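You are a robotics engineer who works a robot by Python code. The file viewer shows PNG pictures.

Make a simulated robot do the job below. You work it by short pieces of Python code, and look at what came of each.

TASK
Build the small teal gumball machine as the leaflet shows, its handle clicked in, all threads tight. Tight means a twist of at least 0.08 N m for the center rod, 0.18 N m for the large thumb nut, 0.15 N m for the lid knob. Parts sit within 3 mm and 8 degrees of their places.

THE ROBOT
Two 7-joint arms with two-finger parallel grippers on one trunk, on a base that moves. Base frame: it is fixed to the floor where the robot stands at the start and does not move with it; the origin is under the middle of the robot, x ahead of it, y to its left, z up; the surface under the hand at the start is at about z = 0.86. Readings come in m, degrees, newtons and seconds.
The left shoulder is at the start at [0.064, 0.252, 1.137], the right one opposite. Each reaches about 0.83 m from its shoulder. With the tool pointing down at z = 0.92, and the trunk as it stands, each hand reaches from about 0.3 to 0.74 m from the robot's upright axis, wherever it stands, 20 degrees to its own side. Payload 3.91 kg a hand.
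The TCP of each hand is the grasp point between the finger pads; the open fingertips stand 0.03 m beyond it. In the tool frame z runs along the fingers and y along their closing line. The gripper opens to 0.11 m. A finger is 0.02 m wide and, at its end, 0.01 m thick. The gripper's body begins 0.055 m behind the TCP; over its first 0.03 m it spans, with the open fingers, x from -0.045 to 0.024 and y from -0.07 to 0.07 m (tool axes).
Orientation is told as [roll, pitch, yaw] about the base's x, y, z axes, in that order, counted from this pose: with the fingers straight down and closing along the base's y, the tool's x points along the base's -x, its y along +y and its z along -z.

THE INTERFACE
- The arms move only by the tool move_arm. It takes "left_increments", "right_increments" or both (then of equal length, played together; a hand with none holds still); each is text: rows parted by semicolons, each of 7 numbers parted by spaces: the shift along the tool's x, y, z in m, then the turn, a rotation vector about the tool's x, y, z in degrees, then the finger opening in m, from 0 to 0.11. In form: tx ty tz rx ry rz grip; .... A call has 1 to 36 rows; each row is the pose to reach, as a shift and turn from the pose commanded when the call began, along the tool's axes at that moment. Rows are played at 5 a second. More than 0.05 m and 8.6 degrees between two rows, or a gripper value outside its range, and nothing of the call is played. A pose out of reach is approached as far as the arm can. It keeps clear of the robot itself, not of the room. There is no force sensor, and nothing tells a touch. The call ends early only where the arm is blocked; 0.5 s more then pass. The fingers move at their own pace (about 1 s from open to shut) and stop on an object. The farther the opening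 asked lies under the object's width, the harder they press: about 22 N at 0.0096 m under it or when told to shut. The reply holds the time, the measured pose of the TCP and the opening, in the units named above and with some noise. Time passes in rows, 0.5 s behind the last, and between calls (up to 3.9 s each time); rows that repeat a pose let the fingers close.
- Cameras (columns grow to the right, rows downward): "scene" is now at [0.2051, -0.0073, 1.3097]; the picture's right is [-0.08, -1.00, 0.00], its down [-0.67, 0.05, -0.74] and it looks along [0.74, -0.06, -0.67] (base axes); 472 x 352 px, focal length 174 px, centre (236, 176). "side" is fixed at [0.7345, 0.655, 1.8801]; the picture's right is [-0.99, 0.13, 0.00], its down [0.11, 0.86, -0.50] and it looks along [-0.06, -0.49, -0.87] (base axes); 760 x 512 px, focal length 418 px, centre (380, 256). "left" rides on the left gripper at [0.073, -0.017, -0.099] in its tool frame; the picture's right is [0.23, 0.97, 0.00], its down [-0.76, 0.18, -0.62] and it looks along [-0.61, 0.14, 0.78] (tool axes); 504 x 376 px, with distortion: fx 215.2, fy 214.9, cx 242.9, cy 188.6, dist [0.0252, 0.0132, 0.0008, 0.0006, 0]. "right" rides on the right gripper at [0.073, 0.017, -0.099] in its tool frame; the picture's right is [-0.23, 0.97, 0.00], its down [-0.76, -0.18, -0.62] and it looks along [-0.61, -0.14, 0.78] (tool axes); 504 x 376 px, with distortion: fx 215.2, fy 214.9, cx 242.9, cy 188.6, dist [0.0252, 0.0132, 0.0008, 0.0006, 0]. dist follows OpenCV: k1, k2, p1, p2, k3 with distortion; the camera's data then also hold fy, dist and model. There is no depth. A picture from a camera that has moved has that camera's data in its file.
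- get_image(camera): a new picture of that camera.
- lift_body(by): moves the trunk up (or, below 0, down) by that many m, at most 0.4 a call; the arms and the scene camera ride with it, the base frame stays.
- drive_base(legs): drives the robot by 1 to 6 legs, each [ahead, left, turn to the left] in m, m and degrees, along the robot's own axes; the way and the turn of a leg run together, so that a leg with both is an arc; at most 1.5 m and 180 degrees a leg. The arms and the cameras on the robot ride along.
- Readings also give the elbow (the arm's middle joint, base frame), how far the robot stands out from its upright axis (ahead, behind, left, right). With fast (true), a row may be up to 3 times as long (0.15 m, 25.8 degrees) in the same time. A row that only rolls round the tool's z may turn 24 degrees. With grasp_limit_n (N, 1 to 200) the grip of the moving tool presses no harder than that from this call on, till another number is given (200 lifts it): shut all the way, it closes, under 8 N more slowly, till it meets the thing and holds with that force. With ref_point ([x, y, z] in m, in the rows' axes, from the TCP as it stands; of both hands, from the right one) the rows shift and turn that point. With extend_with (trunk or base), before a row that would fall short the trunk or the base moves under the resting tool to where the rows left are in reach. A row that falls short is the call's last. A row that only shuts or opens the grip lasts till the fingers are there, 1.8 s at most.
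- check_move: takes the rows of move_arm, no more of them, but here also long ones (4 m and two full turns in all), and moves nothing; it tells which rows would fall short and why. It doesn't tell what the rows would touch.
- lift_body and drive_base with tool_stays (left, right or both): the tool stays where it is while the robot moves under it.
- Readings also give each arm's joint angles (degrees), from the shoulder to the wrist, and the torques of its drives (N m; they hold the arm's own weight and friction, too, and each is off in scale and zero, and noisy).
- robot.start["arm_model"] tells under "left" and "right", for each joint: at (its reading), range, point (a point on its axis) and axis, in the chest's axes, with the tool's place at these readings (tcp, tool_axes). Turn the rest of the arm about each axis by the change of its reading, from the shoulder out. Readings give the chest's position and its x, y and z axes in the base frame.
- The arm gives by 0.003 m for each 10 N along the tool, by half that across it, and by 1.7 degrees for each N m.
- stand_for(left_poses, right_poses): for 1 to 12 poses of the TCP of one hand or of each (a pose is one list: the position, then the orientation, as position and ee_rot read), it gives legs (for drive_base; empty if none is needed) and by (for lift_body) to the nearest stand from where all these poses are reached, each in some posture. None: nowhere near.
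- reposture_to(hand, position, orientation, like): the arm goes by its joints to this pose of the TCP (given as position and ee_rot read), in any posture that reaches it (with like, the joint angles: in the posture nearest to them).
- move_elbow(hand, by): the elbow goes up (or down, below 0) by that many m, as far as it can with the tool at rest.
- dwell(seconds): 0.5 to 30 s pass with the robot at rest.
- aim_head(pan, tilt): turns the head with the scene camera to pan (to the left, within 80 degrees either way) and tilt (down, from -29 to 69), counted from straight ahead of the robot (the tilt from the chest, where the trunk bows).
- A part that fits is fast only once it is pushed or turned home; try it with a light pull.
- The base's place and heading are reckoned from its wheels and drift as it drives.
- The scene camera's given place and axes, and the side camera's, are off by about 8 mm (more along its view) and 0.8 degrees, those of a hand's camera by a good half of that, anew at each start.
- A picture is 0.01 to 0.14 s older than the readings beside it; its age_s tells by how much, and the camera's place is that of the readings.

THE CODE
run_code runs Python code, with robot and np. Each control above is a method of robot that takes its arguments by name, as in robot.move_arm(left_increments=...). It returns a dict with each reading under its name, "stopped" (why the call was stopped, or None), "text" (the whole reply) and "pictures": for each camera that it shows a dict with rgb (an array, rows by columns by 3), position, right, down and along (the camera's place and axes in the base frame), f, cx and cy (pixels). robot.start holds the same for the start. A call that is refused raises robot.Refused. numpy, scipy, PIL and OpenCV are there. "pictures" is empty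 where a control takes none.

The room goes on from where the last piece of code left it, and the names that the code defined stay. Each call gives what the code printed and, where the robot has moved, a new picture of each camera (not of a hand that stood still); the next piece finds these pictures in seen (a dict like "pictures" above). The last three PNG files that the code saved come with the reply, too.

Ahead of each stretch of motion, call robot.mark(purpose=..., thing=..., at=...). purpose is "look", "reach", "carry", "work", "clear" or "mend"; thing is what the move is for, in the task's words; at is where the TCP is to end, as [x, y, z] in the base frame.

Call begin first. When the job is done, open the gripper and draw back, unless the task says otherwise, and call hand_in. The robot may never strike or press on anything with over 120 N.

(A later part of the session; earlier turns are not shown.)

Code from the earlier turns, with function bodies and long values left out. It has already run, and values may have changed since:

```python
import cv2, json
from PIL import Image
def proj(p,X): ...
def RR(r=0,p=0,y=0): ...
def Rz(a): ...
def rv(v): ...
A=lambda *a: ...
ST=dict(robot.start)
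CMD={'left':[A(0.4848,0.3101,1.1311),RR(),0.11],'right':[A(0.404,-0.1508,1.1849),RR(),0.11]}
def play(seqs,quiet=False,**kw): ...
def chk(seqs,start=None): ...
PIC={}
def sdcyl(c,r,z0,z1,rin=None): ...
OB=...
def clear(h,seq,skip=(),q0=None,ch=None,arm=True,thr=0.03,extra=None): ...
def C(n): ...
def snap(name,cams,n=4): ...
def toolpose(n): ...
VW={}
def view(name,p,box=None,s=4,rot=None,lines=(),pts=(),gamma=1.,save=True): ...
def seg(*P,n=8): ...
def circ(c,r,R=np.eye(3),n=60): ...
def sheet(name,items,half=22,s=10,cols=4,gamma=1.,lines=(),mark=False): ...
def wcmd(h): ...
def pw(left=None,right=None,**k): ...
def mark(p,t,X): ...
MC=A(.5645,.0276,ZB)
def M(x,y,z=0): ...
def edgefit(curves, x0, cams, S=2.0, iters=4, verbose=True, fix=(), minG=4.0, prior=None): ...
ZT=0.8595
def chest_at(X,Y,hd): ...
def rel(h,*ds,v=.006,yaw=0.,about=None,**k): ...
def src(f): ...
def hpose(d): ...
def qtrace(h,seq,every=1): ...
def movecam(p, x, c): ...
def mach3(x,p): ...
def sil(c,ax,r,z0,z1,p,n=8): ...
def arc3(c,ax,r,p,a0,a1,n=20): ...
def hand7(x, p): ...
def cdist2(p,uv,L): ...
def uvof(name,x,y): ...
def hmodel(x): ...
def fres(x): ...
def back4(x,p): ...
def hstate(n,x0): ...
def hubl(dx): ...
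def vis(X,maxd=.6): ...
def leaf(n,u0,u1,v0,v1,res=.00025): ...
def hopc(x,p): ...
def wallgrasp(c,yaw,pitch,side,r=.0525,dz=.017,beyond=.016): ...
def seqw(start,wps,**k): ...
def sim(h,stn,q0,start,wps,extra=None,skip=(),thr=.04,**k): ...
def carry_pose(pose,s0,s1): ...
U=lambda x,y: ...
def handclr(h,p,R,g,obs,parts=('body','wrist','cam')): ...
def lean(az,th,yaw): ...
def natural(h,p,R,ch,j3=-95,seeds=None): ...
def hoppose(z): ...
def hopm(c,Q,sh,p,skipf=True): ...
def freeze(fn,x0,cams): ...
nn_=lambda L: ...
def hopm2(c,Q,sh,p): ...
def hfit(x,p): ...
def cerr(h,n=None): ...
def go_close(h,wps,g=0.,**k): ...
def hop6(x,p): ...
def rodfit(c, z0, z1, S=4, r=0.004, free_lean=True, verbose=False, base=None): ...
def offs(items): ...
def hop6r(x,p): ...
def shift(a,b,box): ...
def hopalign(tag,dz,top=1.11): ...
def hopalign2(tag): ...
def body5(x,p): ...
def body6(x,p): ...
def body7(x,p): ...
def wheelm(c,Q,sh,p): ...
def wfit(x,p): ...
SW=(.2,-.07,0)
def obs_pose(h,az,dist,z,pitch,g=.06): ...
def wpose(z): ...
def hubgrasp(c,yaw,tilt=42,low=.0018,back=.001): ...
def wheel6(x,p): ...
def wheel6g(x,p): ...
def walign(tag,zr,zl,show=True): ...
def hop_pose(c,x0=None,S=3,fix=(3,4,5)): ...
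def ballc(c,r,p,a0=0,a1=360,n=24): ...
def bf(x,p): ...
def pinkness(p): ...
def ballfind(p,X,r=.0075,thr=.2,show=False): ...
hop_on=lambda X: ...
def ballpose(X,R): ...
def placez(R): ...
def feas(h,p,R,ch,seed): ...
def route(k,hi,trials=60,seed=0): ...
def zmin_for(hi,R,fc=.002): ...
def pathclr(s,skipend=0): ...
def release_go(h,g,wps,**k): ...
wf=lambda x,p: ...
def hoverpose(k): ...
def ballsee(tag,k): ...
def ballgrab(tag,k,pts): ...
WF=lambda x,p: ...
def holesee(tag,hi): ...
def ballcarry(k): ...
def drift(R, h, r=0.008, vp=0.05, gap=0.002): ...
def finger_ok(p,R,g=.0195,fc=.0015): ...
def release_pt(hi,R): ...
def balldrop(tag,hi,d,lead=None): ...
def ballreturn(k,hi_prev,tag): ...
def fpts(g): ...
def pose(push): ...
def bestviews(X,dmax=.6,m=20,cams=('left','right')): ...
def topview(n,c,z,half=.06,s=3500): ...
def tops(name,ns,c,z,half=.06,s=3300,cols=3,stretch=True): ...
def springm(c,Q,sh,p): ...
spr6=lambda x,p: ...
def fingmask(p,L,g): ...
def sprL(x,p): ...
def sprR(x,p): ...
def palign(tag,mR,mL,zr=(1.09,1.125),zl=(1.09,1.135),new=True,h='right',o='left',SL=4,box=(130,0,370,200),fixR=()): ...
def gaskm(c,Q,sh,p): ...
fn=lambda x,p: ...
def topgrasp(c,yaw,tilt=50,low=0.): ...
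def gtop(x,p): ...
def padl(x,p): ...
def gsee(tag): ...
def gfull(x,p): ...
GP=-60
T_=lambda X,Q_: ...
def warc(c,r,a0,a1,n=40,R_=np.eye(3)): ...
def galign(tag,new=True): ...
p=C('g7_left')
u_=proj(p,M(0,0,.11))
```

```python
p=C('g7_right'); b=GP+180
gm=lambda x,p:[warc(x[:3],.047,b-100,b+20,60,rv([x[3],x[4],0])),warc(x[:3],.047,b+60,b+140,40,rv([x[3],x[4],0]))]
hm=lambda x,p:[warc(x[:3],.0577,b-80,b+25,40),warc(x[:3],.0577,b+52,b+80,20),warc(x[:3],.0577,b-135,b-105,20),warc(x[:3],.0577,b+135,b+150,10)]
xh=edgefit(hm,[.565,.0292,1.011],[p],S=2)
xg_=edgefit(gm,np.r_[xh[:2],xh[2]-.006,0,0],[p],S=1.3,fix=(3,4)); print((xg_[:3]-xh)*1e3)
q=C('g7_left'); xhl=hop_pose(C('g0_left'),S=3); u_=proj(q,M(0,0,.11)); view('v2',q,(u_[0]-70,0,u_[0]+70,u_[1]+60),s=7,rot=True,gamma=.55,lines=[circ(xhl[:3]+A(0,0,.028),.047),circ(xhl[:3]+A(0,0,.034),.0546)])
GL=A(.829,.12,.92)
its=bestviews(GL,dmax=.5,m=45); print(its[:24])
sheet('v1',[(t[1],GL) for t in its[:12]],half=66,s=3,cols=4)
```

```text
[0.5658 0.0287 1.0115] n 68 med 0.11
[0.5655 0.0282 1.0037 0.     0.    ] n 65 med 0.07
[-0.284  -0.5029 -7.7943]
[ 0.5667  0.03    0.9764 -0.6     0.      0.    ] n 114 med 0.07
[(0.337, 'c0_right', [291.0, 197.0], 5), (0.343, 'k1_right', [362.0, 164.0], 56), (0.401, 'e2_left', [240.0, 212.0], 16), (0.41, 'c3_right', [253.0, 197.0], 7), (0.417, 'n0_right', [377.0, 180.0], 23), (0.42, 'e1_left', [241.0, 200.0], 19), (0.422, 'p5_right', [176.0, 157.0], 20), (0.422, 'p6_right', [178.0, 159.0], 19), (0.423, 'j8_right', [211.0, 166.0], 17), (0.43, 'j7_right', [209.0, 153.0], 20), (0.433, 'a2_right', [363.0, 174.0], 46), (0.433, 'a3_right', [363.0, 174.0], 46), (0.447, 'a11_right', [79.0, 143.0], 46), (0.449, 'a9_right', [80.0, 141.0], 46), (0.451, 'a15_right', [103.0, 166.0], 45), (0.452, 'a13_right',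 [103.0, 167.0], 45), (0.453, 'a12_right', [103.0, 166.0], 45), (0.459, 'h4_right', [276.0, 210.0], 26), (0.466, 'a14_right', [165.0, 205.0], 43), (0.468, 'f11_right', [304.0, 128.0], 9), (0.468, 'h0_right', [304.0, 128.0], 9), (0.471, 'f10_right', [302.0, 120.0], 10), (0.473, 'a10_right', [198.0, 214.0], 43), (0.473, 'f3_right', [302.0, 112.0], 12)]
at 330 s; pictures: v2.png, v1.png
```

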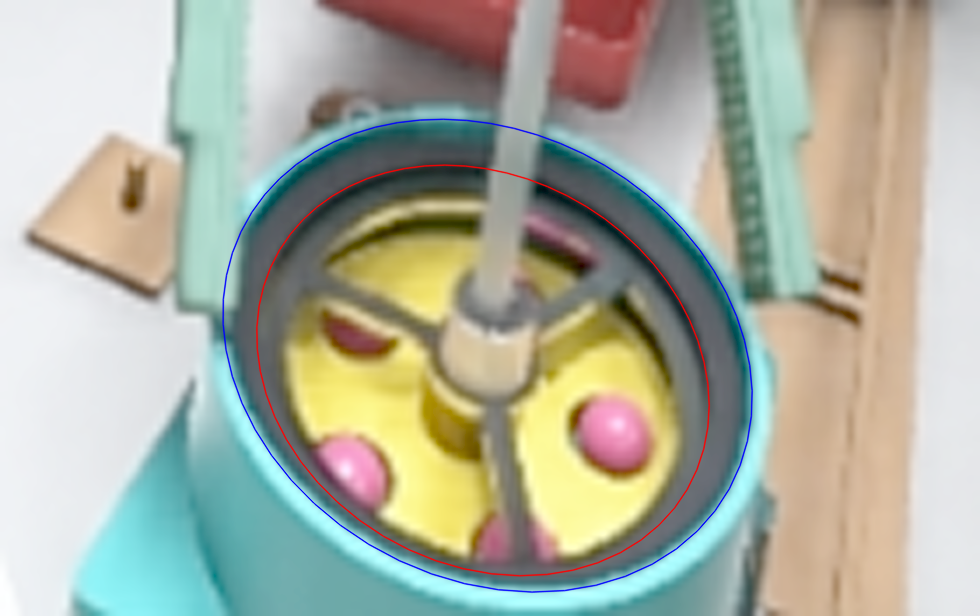

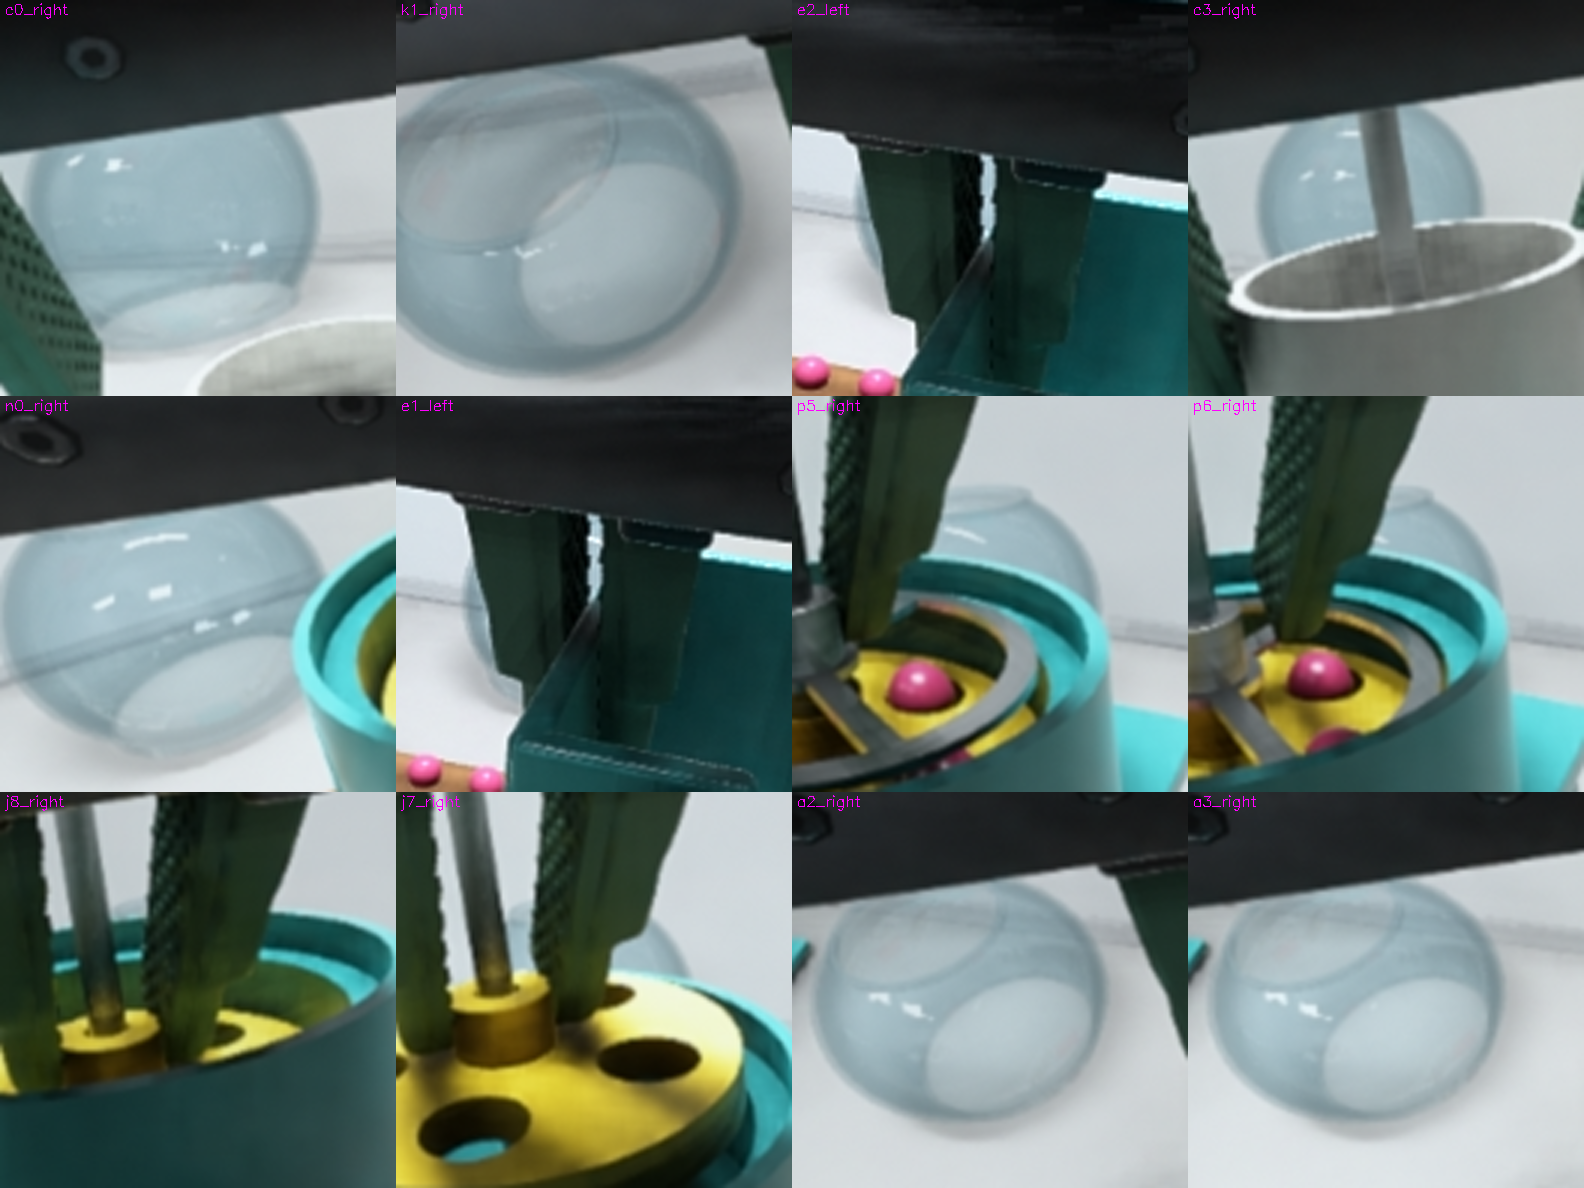

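```python
def stretch(im,lo=1,hi=99.5):
    a,b=np.percentile(im,lo),np.percentile(im,hi); return np.clip((im.astype(float)-a)/(b-a)*255,0,255).astype(np.uint8)
def gsheet(name,ns,X,half,s,cols,lines=lambda p:(),lo=100,hi=235):
    ims=[]
    for i,n in enumerate(ns):
        p=dict(C(n)); p['rgb']=np.clip((p['rgb'].astype(float)-lo)/(hi-lo)*255,0,255).astype(np.uint8); c=np.round(proj(p,X)).astype(int); h,w=p['rgb'].shape[:2]; c=np.clip(c,half,A(w-half,h-half)).astype(int)
        im=view('%s%d'%(name,i),p,(c[0]-half,c[1]-half,c[0]+half,c[1]+half),s,p['cam'] in('left','right'),lines=lines(p),save=False); cv2.putText(im,n,(4,14),0,.5,(255,0,255),1); ims.append(im)
    while len(ims)%cols: ims.append(ims[0]*0)
    Image.fromarray(np.concatenate([np.concatenate(ims[i:i+cols],1) for i in range(0,len(ims),cols)],0)).save(name+'.png'); VW[name]=(2*half*s,cols)
print([t[1] for t in its])
gsheet('v1',['h0_right','f3_right','p3_right','p4_right','i1_right','j4_right'],GL,50,5,3)
```

```text
['c0_right', 'k1_right', 'e2_left', 'c3_right', 'n0_right', 'e1_left', 'p5_right', 'p6_right', 'j8_right', 'j7_right', 'a2_right', 'a3_right', 'a11_right', 'a9_right', 'a15_right', 'a13_right', 'a12_right', 'h4_right', 'a14_right', 'f11_right', 'h0_right', 'f10_right', 'a10_right', 'f3_right', 'f4_right', 'f5_right', 'f8_right', 'f9_right', 'f6_right', 'a6_right', 'a8_right', 'f7_right', 'f2_right', 'a4_right', 'f4_left', 'f0_left', 'f2_left', 'f3_left', 'f6_left', 'f7_left', 'f8_left', 'f9_left', 'f11_left', 'h0_left', 'p4_right', 'f5_left', 'h6_left', 'h7_left', 'h7b_left', 'h8_left', 'p3_right', 'h9_left', 'p2_right']
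at 330 s; pictures: v1.png
```

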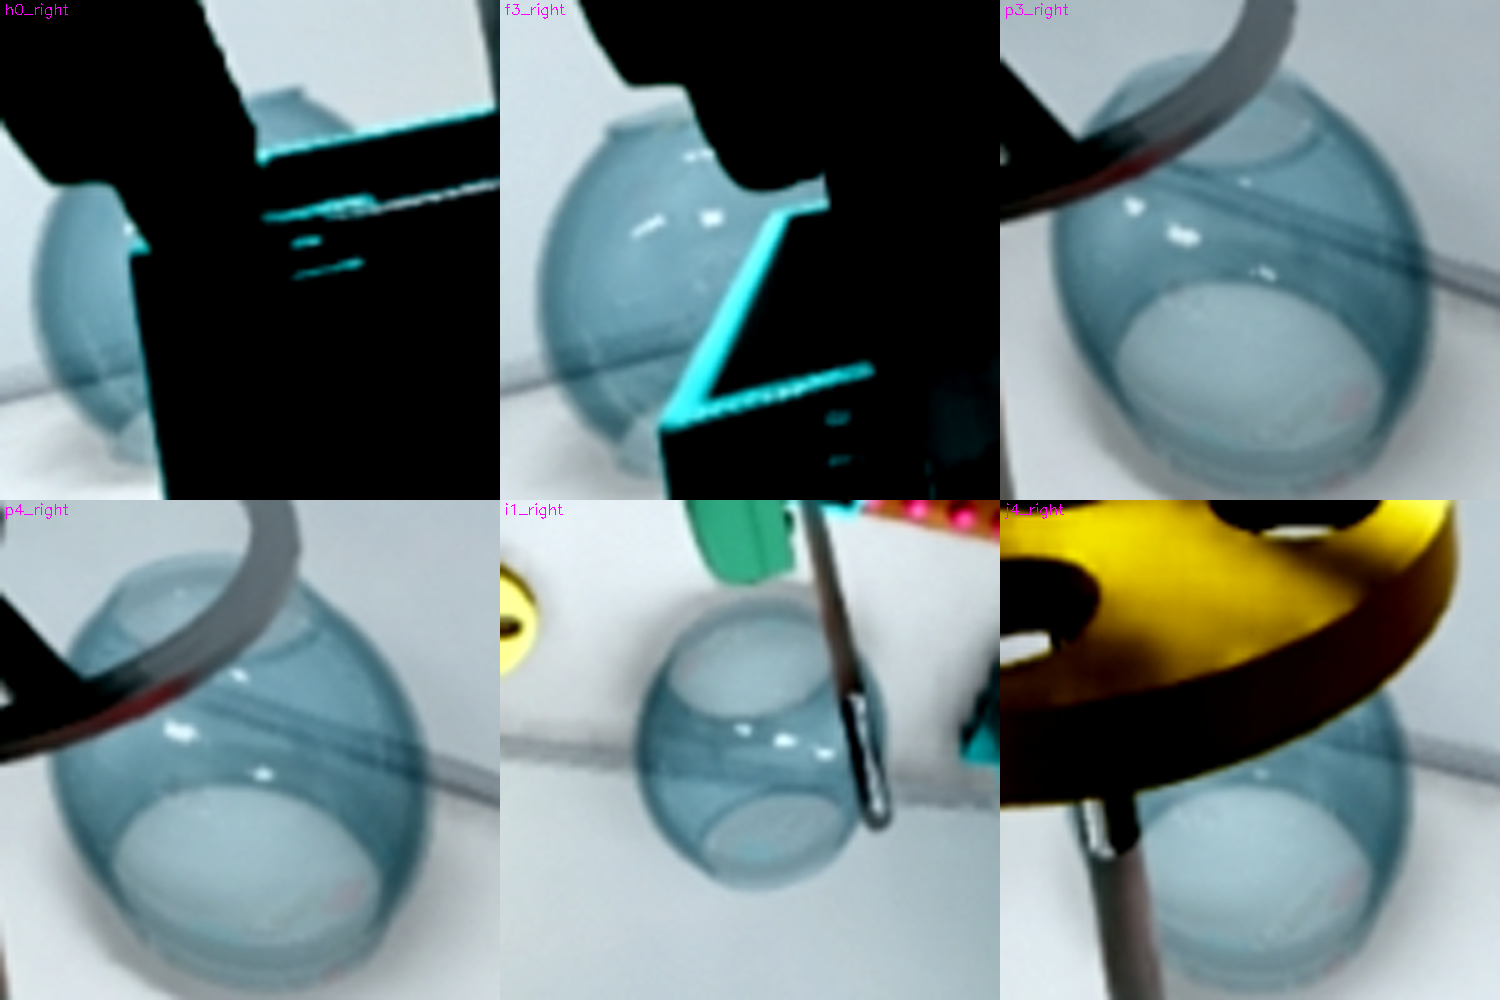

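```python
def sphsil(c,r,p,a0,a1,n=20):
    v=c-p['position']; d=np.linalg.norm(v); v=v/d; u=np.cross(v,A(0,0,1)); u/=np.linalg.norm(u); w=np.cross(u,v); a=np.radians(np.linspace(a0,a1,n))[:,None]
    return c-v*r*r/d+r*np.sqrt(1-(r/d)**2)*(np.cos(a)*u+np.sin(a)*w)
ns=['k1_right','a2_right','p3_right','p4_right','i1_right','f3_right','c0_right','h0_right','n0_right']
cams=[C(n) for n in ns]
sm=lambda x,p:[sphsil(x[:3],x[3],p,-38,38),sphsil(x[:3],x[3],p,142,218)]
xs=edgefit(sm,[.829,.12,.918,.072],cams,S=4,minG=3); xs=edgefit(sm,xs,cams,S=1.5,minG=3)
gl=lambda p:sm(xs,p)+[circ(A(xs[0],xs[1],ZT),.052),circ(A(xs[0],xs[1],.986),.038)]
gsheet('v1',['k1_right','f3_right','p4_right','i1_right','c0_right','p5_right'],GL,56,5,3,lines=gl)
```

```text
[0.8242 0.1271 0.9169 0.0707] n 275 med 0.39
[0.8244 0.1273 0.9166 0.0708] n 275 med 0.37
at 330 s; pictures: v1.png
```

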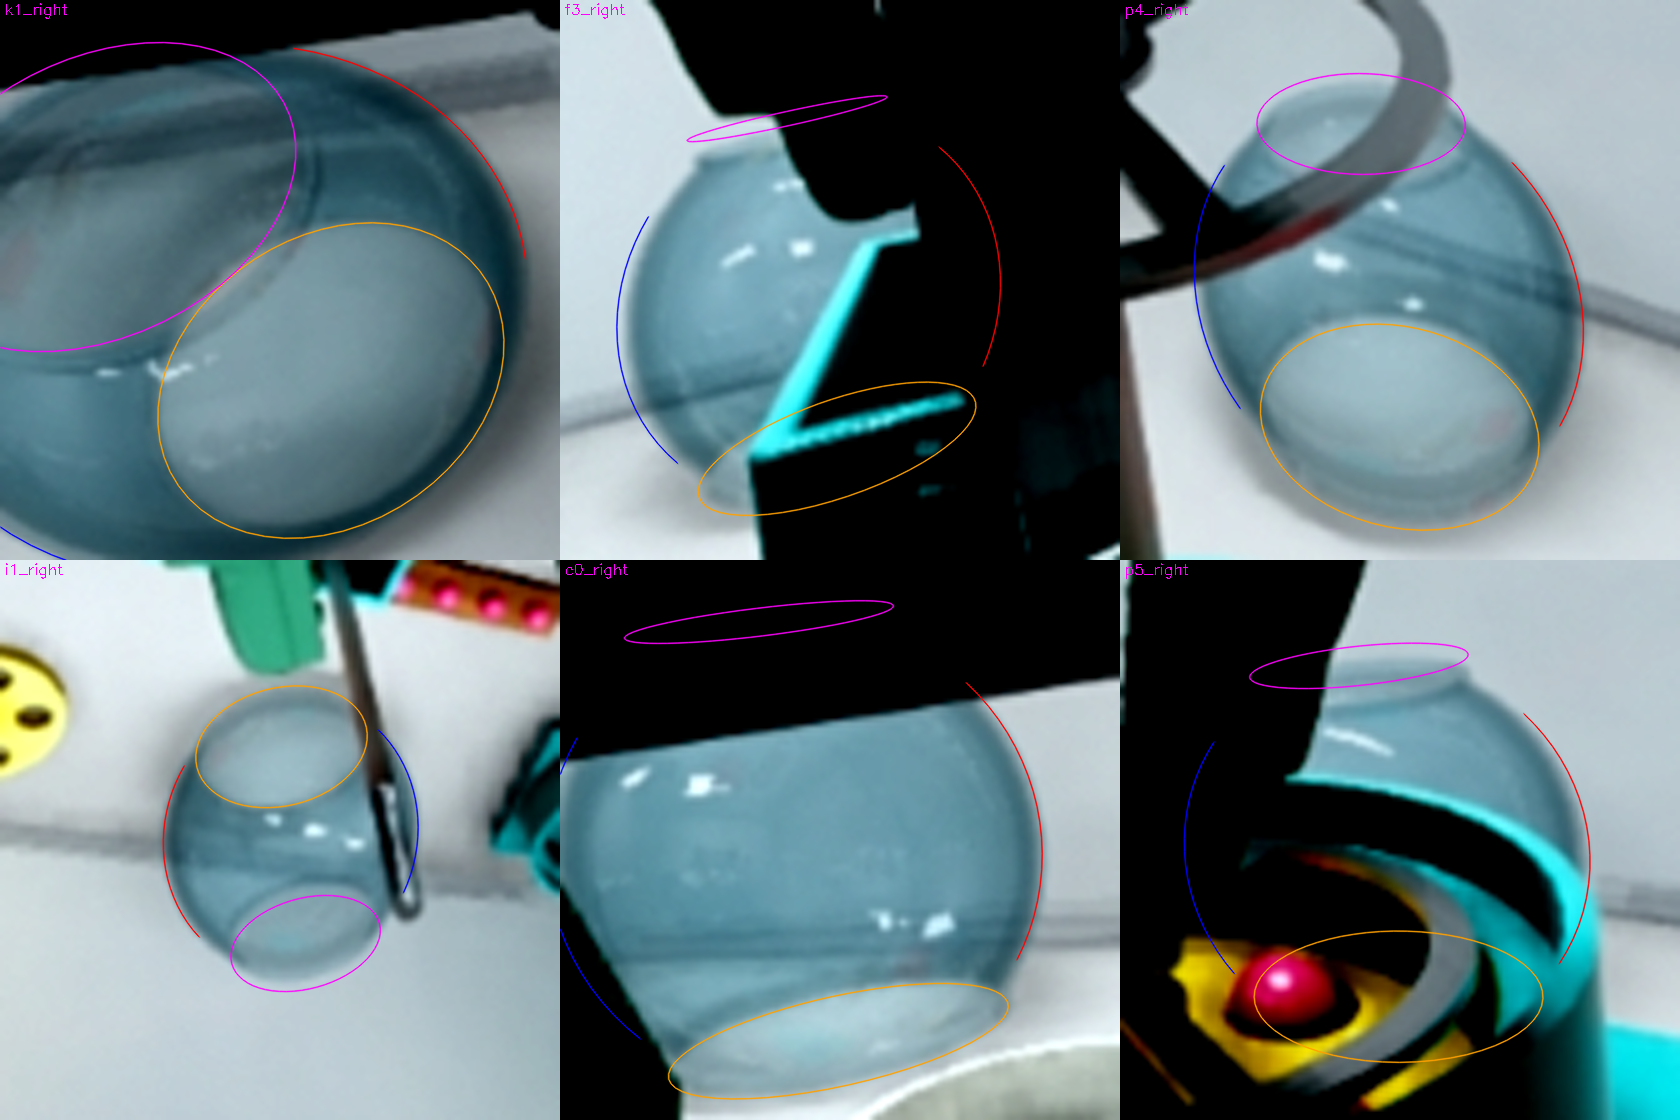

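```python
GLC=xs[:3].copy()
def necksil(x,p):
    c=A(x[0],x[1],x[2]); return [arc3(c,A(0,0,1),x[3],p,95,265,40)]
cams=[C(n) for n in('p4_right','p3_right','p5_right','p6_right','i1_right','f3_right','h0_right')]
for p in cams: edgefit(necksil,[GLC[0],GLC[1],.98,.038],[p],S=2,fix=(0,1,3),minG=3)
ch=chest_at(*SW); ql=np.array(ST['left_joint angles'])
def globegrasp(c,yaw,tilt):  # c: centre of the neck's top
    R=RR(0,-tilt,yaw); off=.0015 if tilt>8 else .01
    return np.array(c)+A(0,0,-.004)-Rz(yaw)@A(off,0,0)-R@A(.01,0,.0293),R
for tilt in(0,12,20):
  for yaw in(-60,-30,0,30):
    out=[]
    for c_ in(A(GLC[0],GLC[1],.98),A(.7,.08,1.29),A(MC[0],MC[1],1.292),A(MC[0],MC[1],1.1245)):
        p_,R_=globegrasp(c_,yaw,tilt); a=natural('left',p_,R_,ch,-100)
        out.append(None if a is None else np.round(a[0]).astype(int).tolist())
    print(tilt,yaw,out)
```

```text
[0.8244 0.1273 0.9818 0.038 ] n 34 med 0.08
[0.8244 0.1273 0.9809 0.038 ] n 30 med 0.31
[0.8244 0.1273 0.9797 0.038 ] n 25 med 0.1
[0.8244 0.1273 0.9807 0.038 ] n 17 med 0.18
[0.8244 0.1273 0.9805 0.038 ] n 40 med 0.08
[0.8244 0.1273 0.979  0.038 ] n 28 med 0.43
[0.8244 0.1273 0.9789 0.038 ] n 23 med 0.09
0 -60 [[100, 18, -98, 48, 95, -83, -30], [136, 23, -101, 71, 120, -103, -11], [144, 27, -98, 99, 130, -96, 12], [125, 31, -99, 116, 110, -84, 23]]
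0 -30 [[101, 17, -103, 48, 99, -81, 0], [136, 23, -101, 71, 120, -103, 19], [144, 27, -97, 99, 129, -97, 42], [124, 31, -98, 116, 109, -85, 53]]
0 0 [[101, 17, -101, 48, 97, -81, 30], [136, 23, -101, 71, 119, -103, 49], [144, 27, -98, 99, 130, -96, 72], [124, 31, -98, 116, 109, -85, 83]]
0 30 [[100, 18, -99, 48, 96, -82, 60], [136, 23, -101, 71, 119, -103, 79], [145, 27, -98, 99, 130, -96, 102], [128, 30, -103, 116, 111, -81, 112]]
12 -60 [[101, 25, -100, 58, 101, -71, -29], [138, 29, -102, 79, 122, -91, -10], [148, 33, -101, 106, 129, -83, 11], [124, 38, -97, 123, 103, -75, 24]]
12 -30 [[101, 27, -100, 63, 93, -69, 7], [139, 29, -102, 82, 117, -90, 22], [150, 32, -101, 107, 125, -85, 43], [125, 35, -98, 124, 99, -78, 58]]
12 0 [[101, 25, -100, 65, 87, -71, 41], [136, 28, -97, 82, 109, -97, 54], [151, 29, -102, 106, 124, -88, 74], [125, 32, -97, 123, 97, -84, 90]]
12 30 [[101, 22, -100, 62, 83, -77, 72], [136, 25, -98, 79, 108, -101, 84], [147, 26, -98, 104, 121, -97, 106], [129, 28, -102, 121, 101, -85, 120]]
20 -60 [[99, 31, -97, 64, 101, -64, -29], [137, 35, -100, 85, 121, -84, -9], [147, 39, -99, 111, 126, -77, 12], [128, 42, -103, 128, 101, -64, 24]]
20 -30 [[100, 32, -99, 73, 88, -61, 12], [139, 34, -101, 90, 112, -83, 26], [151, 36, -100, 114, 120, -79, 47], [124, 39, -97, 130, 91, -75, 63]]
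20 0 [[101, 30, -101, 75, 77, -66, 50], [141, 30, -102, 90, 107, -88, 58], [153, 30, -101, 112, 117, -85, 79], [131, 31, -103, 129, 91, -79, 97]]
20 30 [[101, 24, -101, 71, 73, -76, 81], [137, 25, -98, 86, 101, -100, 88], [150, 24, -99, 108, 117, -96, 109], [129, 25, -101, 124, 95, -89, 126]]
at 330 s; pictures: none, as the robot has not moved
```

```python
TC=A(.496,-.413,.881)
its=bestviews(TC,dmax=.42,m=30); print(its[:16])
sheet('v1',[(t[1],TC) for t in its[:9]],half=50,s=4,cols=3)
```

```text
[(0.235, 'e0_right', [188.0, 115.0], 70), (0.269, 'd0_right', [84.0, 71.0], 55), (0.418, 'h1_right', [130.0, 186.0], 51)]
at 330 s; pictures: v1.png
```

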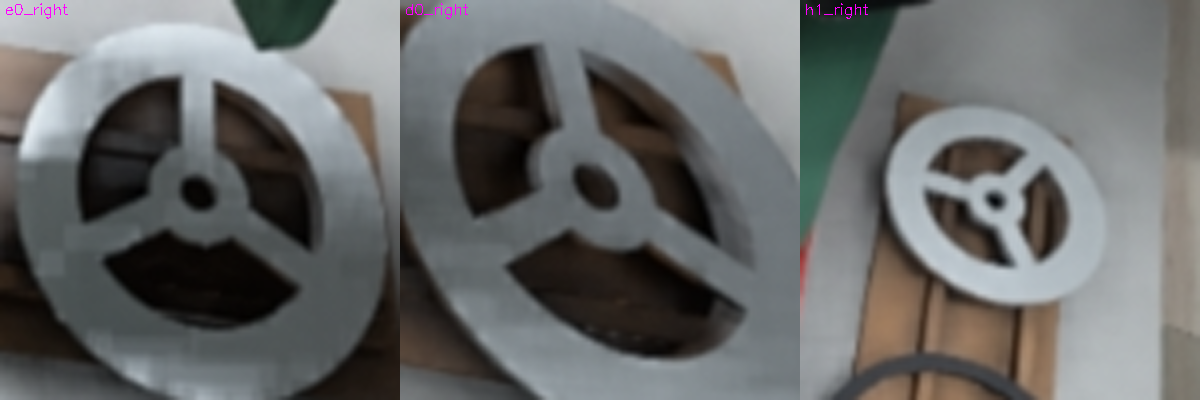

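```python
def topm(c,Q,sh,p):
    Ro,Ri,rb,rh,sw=sh; ax=Q[:,2]; L=[]
    e=p['position']-c; b=np.degrees(np.arctan2(e@Q[:,1],e@Q[:,0]))
    L.append(warc(c,Ro,b+95,b+265,40,Q)); L.append(warc(c,Ro,b-85,b+85,40,Q))
    for k in range(3):
        L.append(warc(c,Ri,120*k+14,120*k+106,14,Q)); L.append(warc(c,rb,120*k+28,120*k+92,7,Q))
        Z=Q@Rz(120*k)
        for s_ in(1,-1): L.append(seg(c+Z@A(.015,s_*sw,0),c+Z@A(.027,s_*sw,0),n=7))
    L.append(warc(c,rh,0,360,14,Q)); return L
ns=['e0_right','d0_right','h1_right']; cams=[C(n) for n in ns]
fn=lambda x,p:topm(x[:3],Rz(x[3]),x[4:],p)
xt=edgefit(fn,np.r_[.4975,-.413,.881,0,.0465,.031,.0125,.0045,.004],cams,S=2.5); xt=edgefit(fn,xt,cams,S=1.3)
TC=xt[:3].copy(); TSH=xt[4:].copy(); TYW=xt[3]
sheet('v1',[(n,TC) for n in ns+['g0_right','p2_left','m0_right']],half=55,s=4,cols=3,lines=fn(xt,cams[0]),gamma=.7)
sheet('v2',[(n,TC) for n in ['p2_left','g7_scene' if 'g7_scene' in PIC else 'g0_scene','n0_right','d1_right']],half=26,s=10,cols=2,gamma=.7)
```

```text
[ 0.4974 -0.4131  0.8807 -0.3422  0.0461  0.0306  0.0123  0.0044  0.0044] n 581 med 0.31
[ 0.4974 -0.4131  0.8807 -0.7768  0.0461  0.0306  0.0123  0.0044  0.0042] n 586 med 0.31
at 330 s; pictures: v1.png, v2.png
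```

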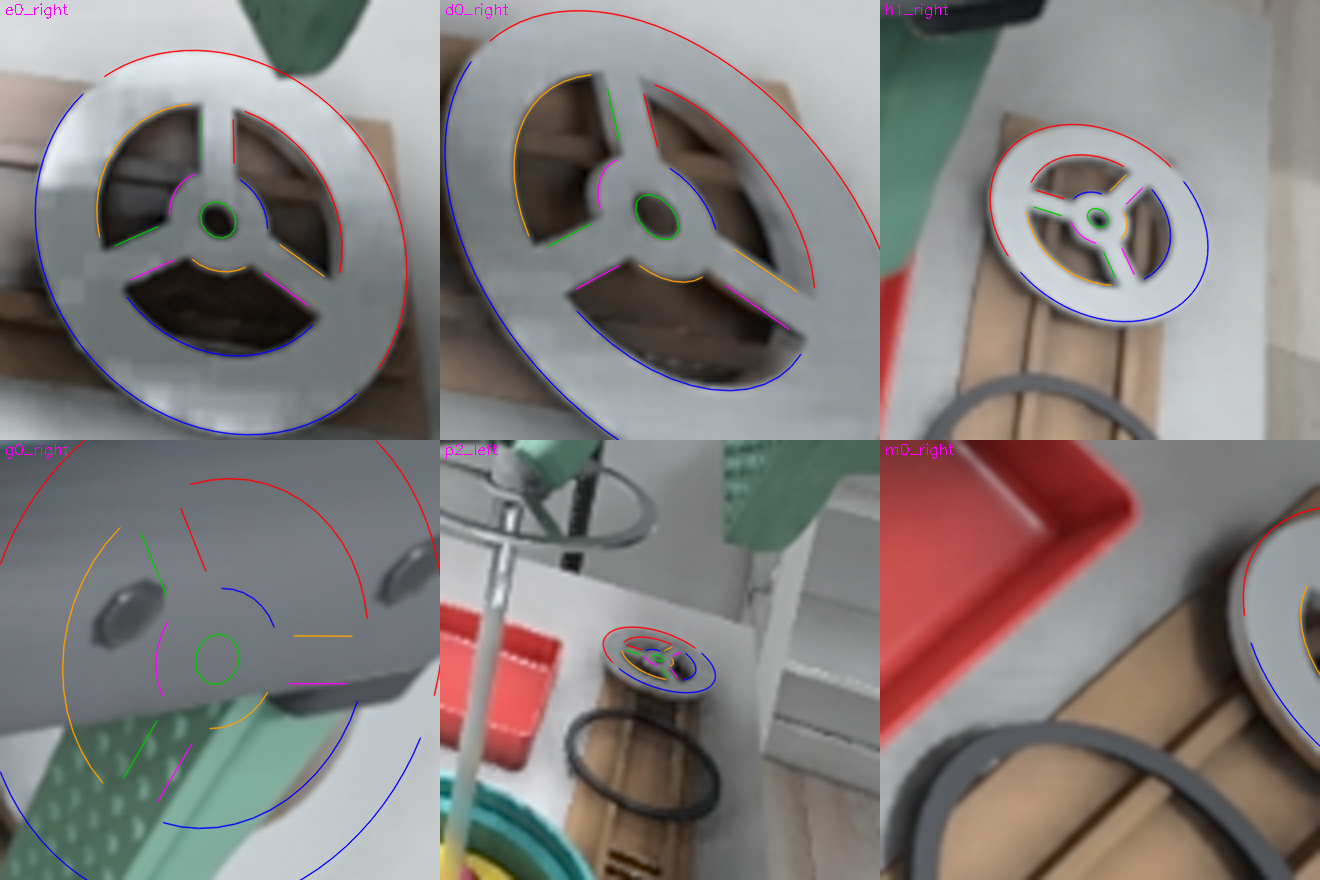

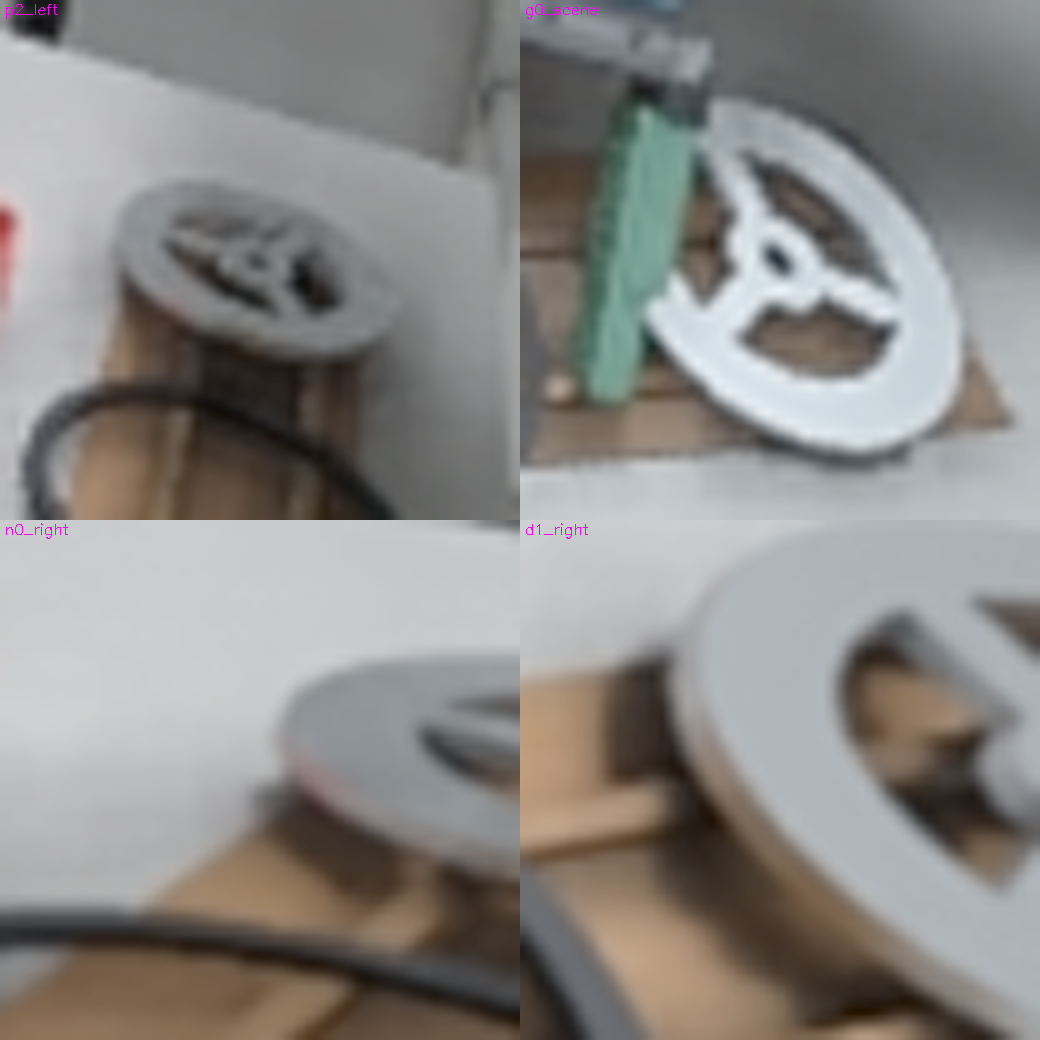

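```python
pc,Rc=wcmd('right'); u=Rz(GP)[:,0]; Rv=RR(0,0,0)
hovT=A(TC[0],TC[1],TC[2]+.016+.0293)
wp=[(pc+u*.015+A(0,0,.025),Rc,.11,.015),(pc+u*.09+A(0,0,.045),Rc,.11,.03),(A(.53,-.28,1.03),RR(0,20,-25),.108,.04),(hovT+A(0,0,.04),Rv,.106,.035),(hovT,Rv,.106,.02)]
sR=pw(None,wp,w=7.5); clear('right',sR['right'],skip=('table',),thr=.03); c=chk(sR); print(c)
OB['globe']=lambda X:np.minimum(np.maximum(np.linalg.norm(X-GLC,axis=1)-.070,X[:,2]-.9802),sdcyl(GLC[:2],.038,.97,.9802)(X))
GLY=-65; Rg=RR(0,0,GLY); hovG=A(GLC[0],GLC[1],.9802+.016+.0293)
pl,Rl=wcmd('left')
wl=[(A(.66,.15,1.235),RR(0,-25,-75),.1,.035),(A(.79,.13,1.15),RR(0,-4,-67),.098,.035),(hovG+A(0,0,.04),Rg,.096,.03),(hovG,Rg,.096,.02)]
sLf=pw(wl,None,w=7.5); clear('left',sLf['left'],thr=.06); c2=chk(sLf); print(c2)
```

```text
right 19 rows; near: {'finger-hopper': (4, 0), 'finger-topring': (15, 18), 'cam-rod': (16, 0), 'finger-spring': (17, 0), 'finger-board': (26, 18)} q [ 124.   72. -144.  131. -107.   62. -120.]
every row is in reach
left 15 rows; near: {'finger-globe': (18, 14), 'body-wall': (37, 12), 'finger-wall': (48, 12), 'fore-wall': (56, 12), 'wrist-wall': (56, 12)} q [ 106.   16. -110.   47.  106.  -80.  -36.]
every row is in reach
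at 330 s; pictures: scene, side
```

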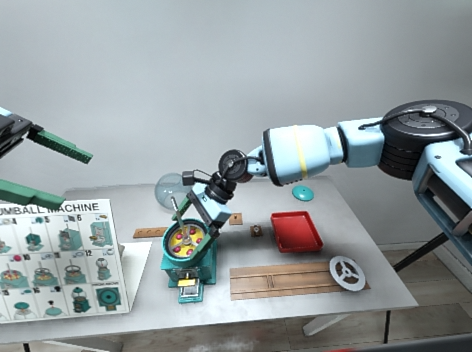

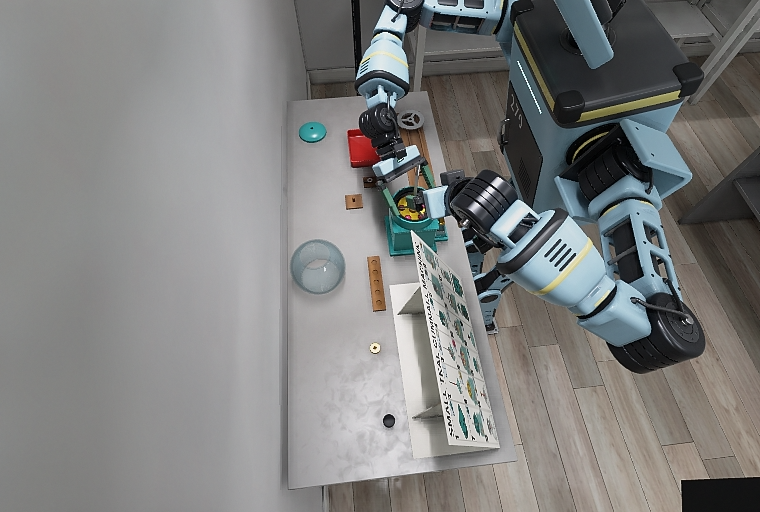

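```python
mark('clear','gasket',hovT); play(sR)
sLf=pw(wl,None,w=7.5); mark('reach','glass globe',hovG-A(0,0,.02)); play(sLf)
snap('q0',['left','right','scene','side'],n=6)
p=C('q0_left'); view('v1',p,(110,20,400,240),s=4,rot=True,lines=[circ(A(GLC[0],GLC[1],.9802),.038),circ(A(GLC[0],GLC[1],ZT),.052),sphsil(GLC,.0705,p,0,360,80)])
sheet('v2',[('q0_scene',M(0,0,.12)),('q0_side',M(0,0,.12))],half=38,s=8,cols=2)
```

```text
right pos [ 0.4962 -0.414   0.9243] rot [0.0, 0.0, -0.3] grip 0.107 | err mm [-0.7  1.7 -1.7] deg [ 0.    0.   -0.26]
   q [104.7, 75.8, -122.5, 130.8, -108.9, 68.0, -121.2] tau [8.31, -0.84, 6.88, 2.28, 0.06, -0.04, 0.01] elbow [0.3242, -0.6388, 1.2361]
   t 334.7 base [0.199, -0.0714, 0.4] chest [0.1963, -0.0698, 1.2509] trunk [-0.498, 0.016]
left pos [0.8235 0.1226 1.0247] rot [0.0, 0.0, -65.3] grip 0.0964 | err mm [-0.7 -1.9 -0.8] deg [ 0.    0.   -0.26]
   q [105.2, 15.7, -109.6, 46.9, 105.9, -79.6, -36.4] tau [24.25, -1.11, 4.39, -1.97, -0.08, 0.01, -0.11] elbow [0.5408, 0.2464, 1.2612]
   t 338.2 base [0.199, -0.0714, 0.4] chest [0.1965, -0.0699, 1.2507] trunk [-0.498, 0.016]
at 338 s; pictures: scene, right, left, side, v1.png, v2.png
```

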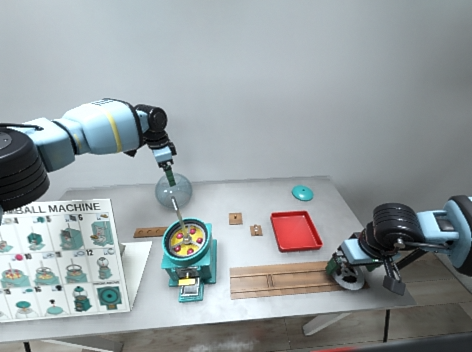

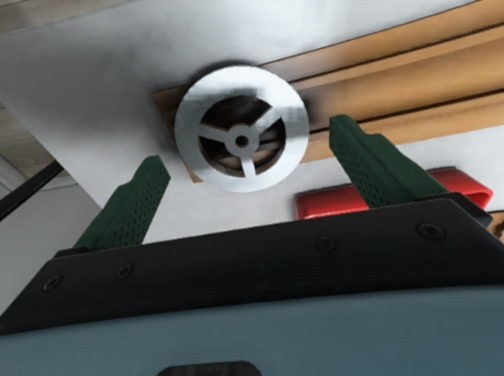

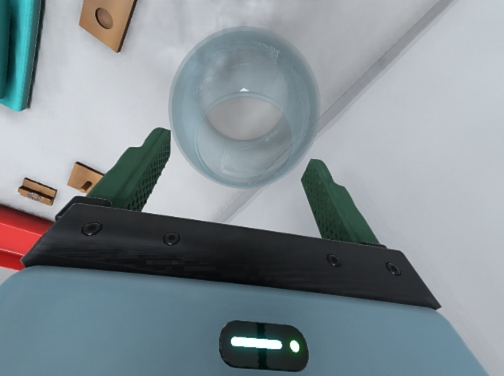

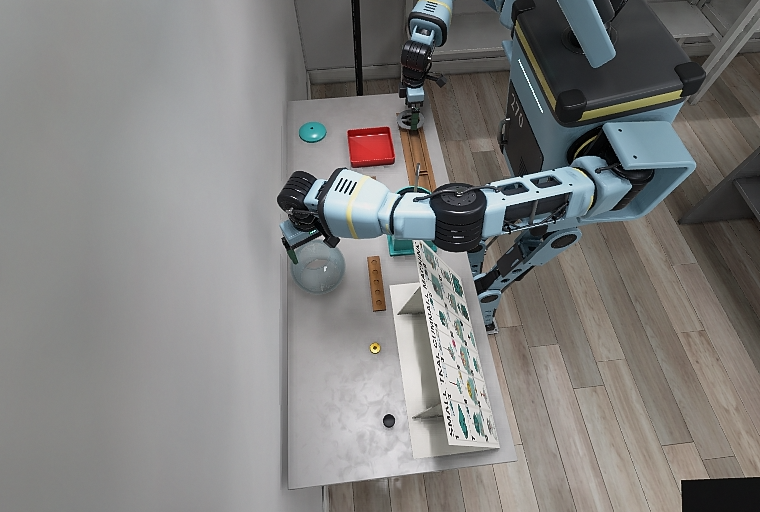

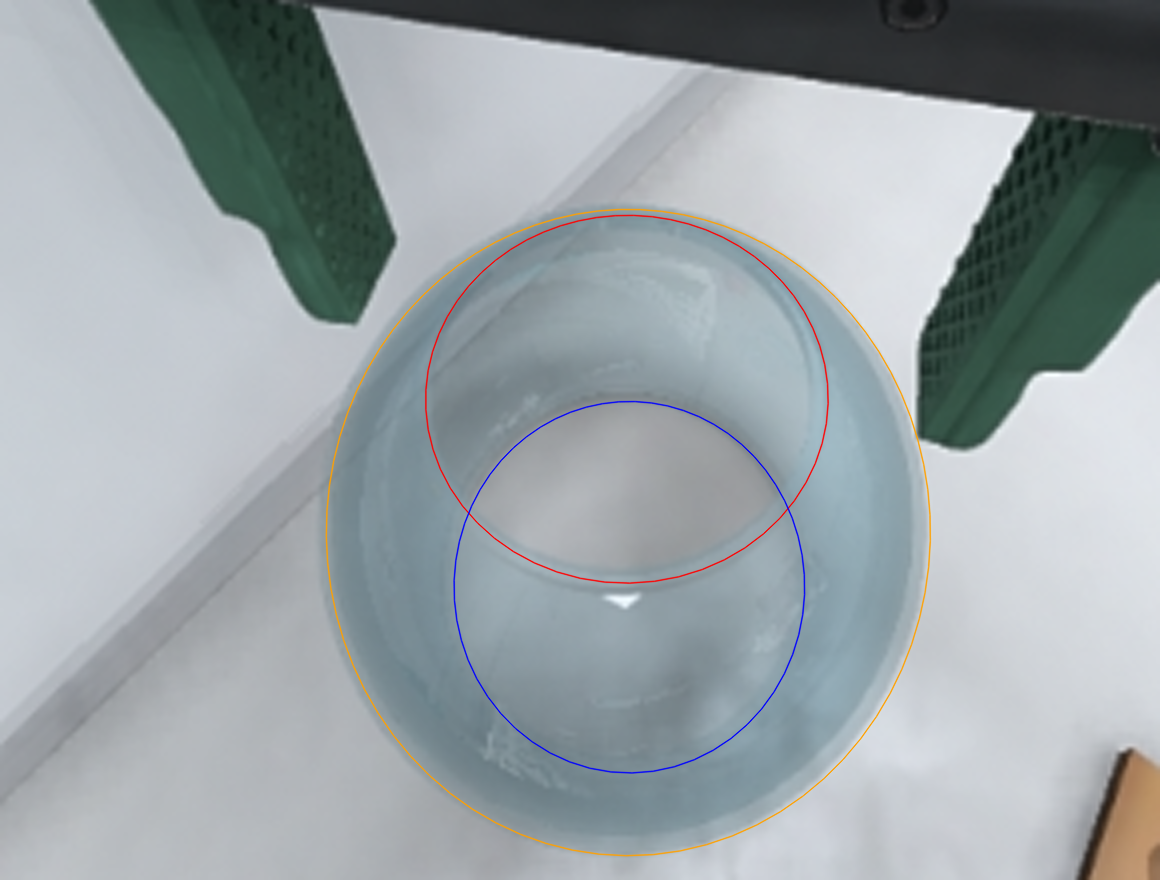

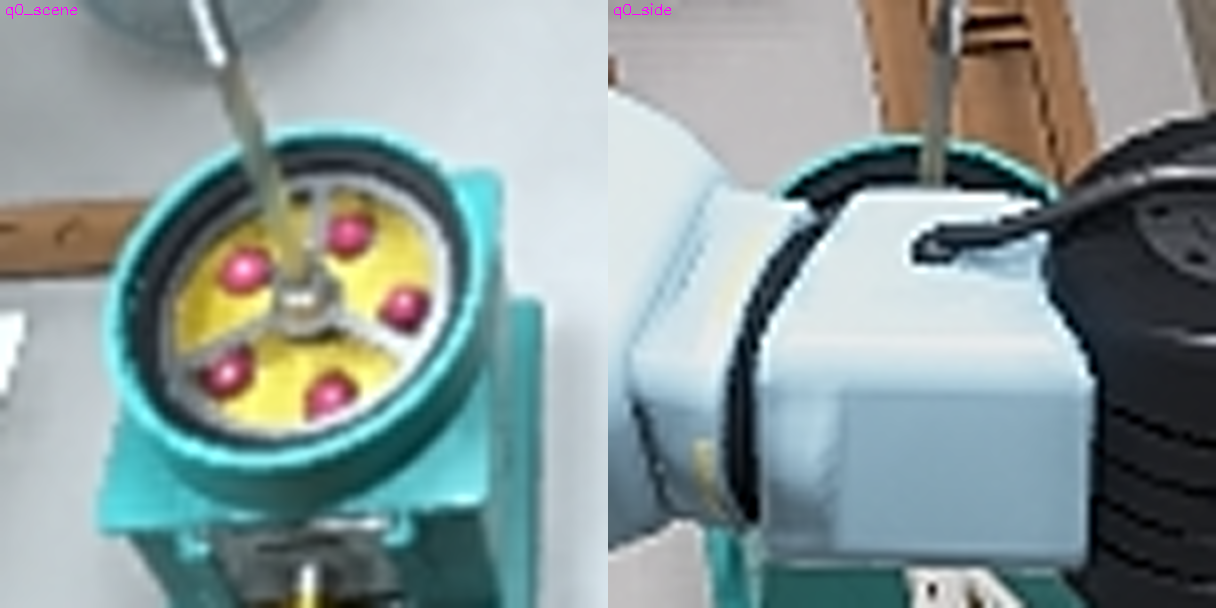

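```python
p=C('q0_left'); pt,Rt=toolpose('q0_left')
sm2=lambda x,p:[sphsil(x[:3],x[3],p,-175,-5,50),sphsil(x[:3],x[3],p,5,60,20),sphsil(x[:3],x[3],p,120,165,20)]
x1=edgefit(sm2,np.r_[GLC,.0708],[p],S=2,fix=(2,),minG=3); x2=edgefit(sm2,np.r_[GLC,.0708],[p],S=2,fix=(3,),minG=3)
print(pt,wcmd('left')[0])
q=dict(p); q['rgb']=np.clip((p['rgb'].astype(float)-120)/(215-120)*255,0,255).astype(np.uint8)
view('v1',q,(175,70,320,200),s=9,rot=True)
view('v2',q,(175,70,320,200),s=9,rot=True,lines=[circ(A(x1[0],x1[1],.9802),.038),circ(A(x1[0],x1[1],.9802),.035),circ(A(x1[0],x1[1],.9755),.038)]+sm2(x1,p))
```

```text
[0.826  0.1276 0.9166 0.0712] n 89 med 0.08
[0.8257 0.1279 0.9178 0.0708] n 89 med 0.08
[0.823  0.1265 1.0254] [0.8244 0.1273 1.0255]
at 338 s; pictures: v1.png, v2.png
```

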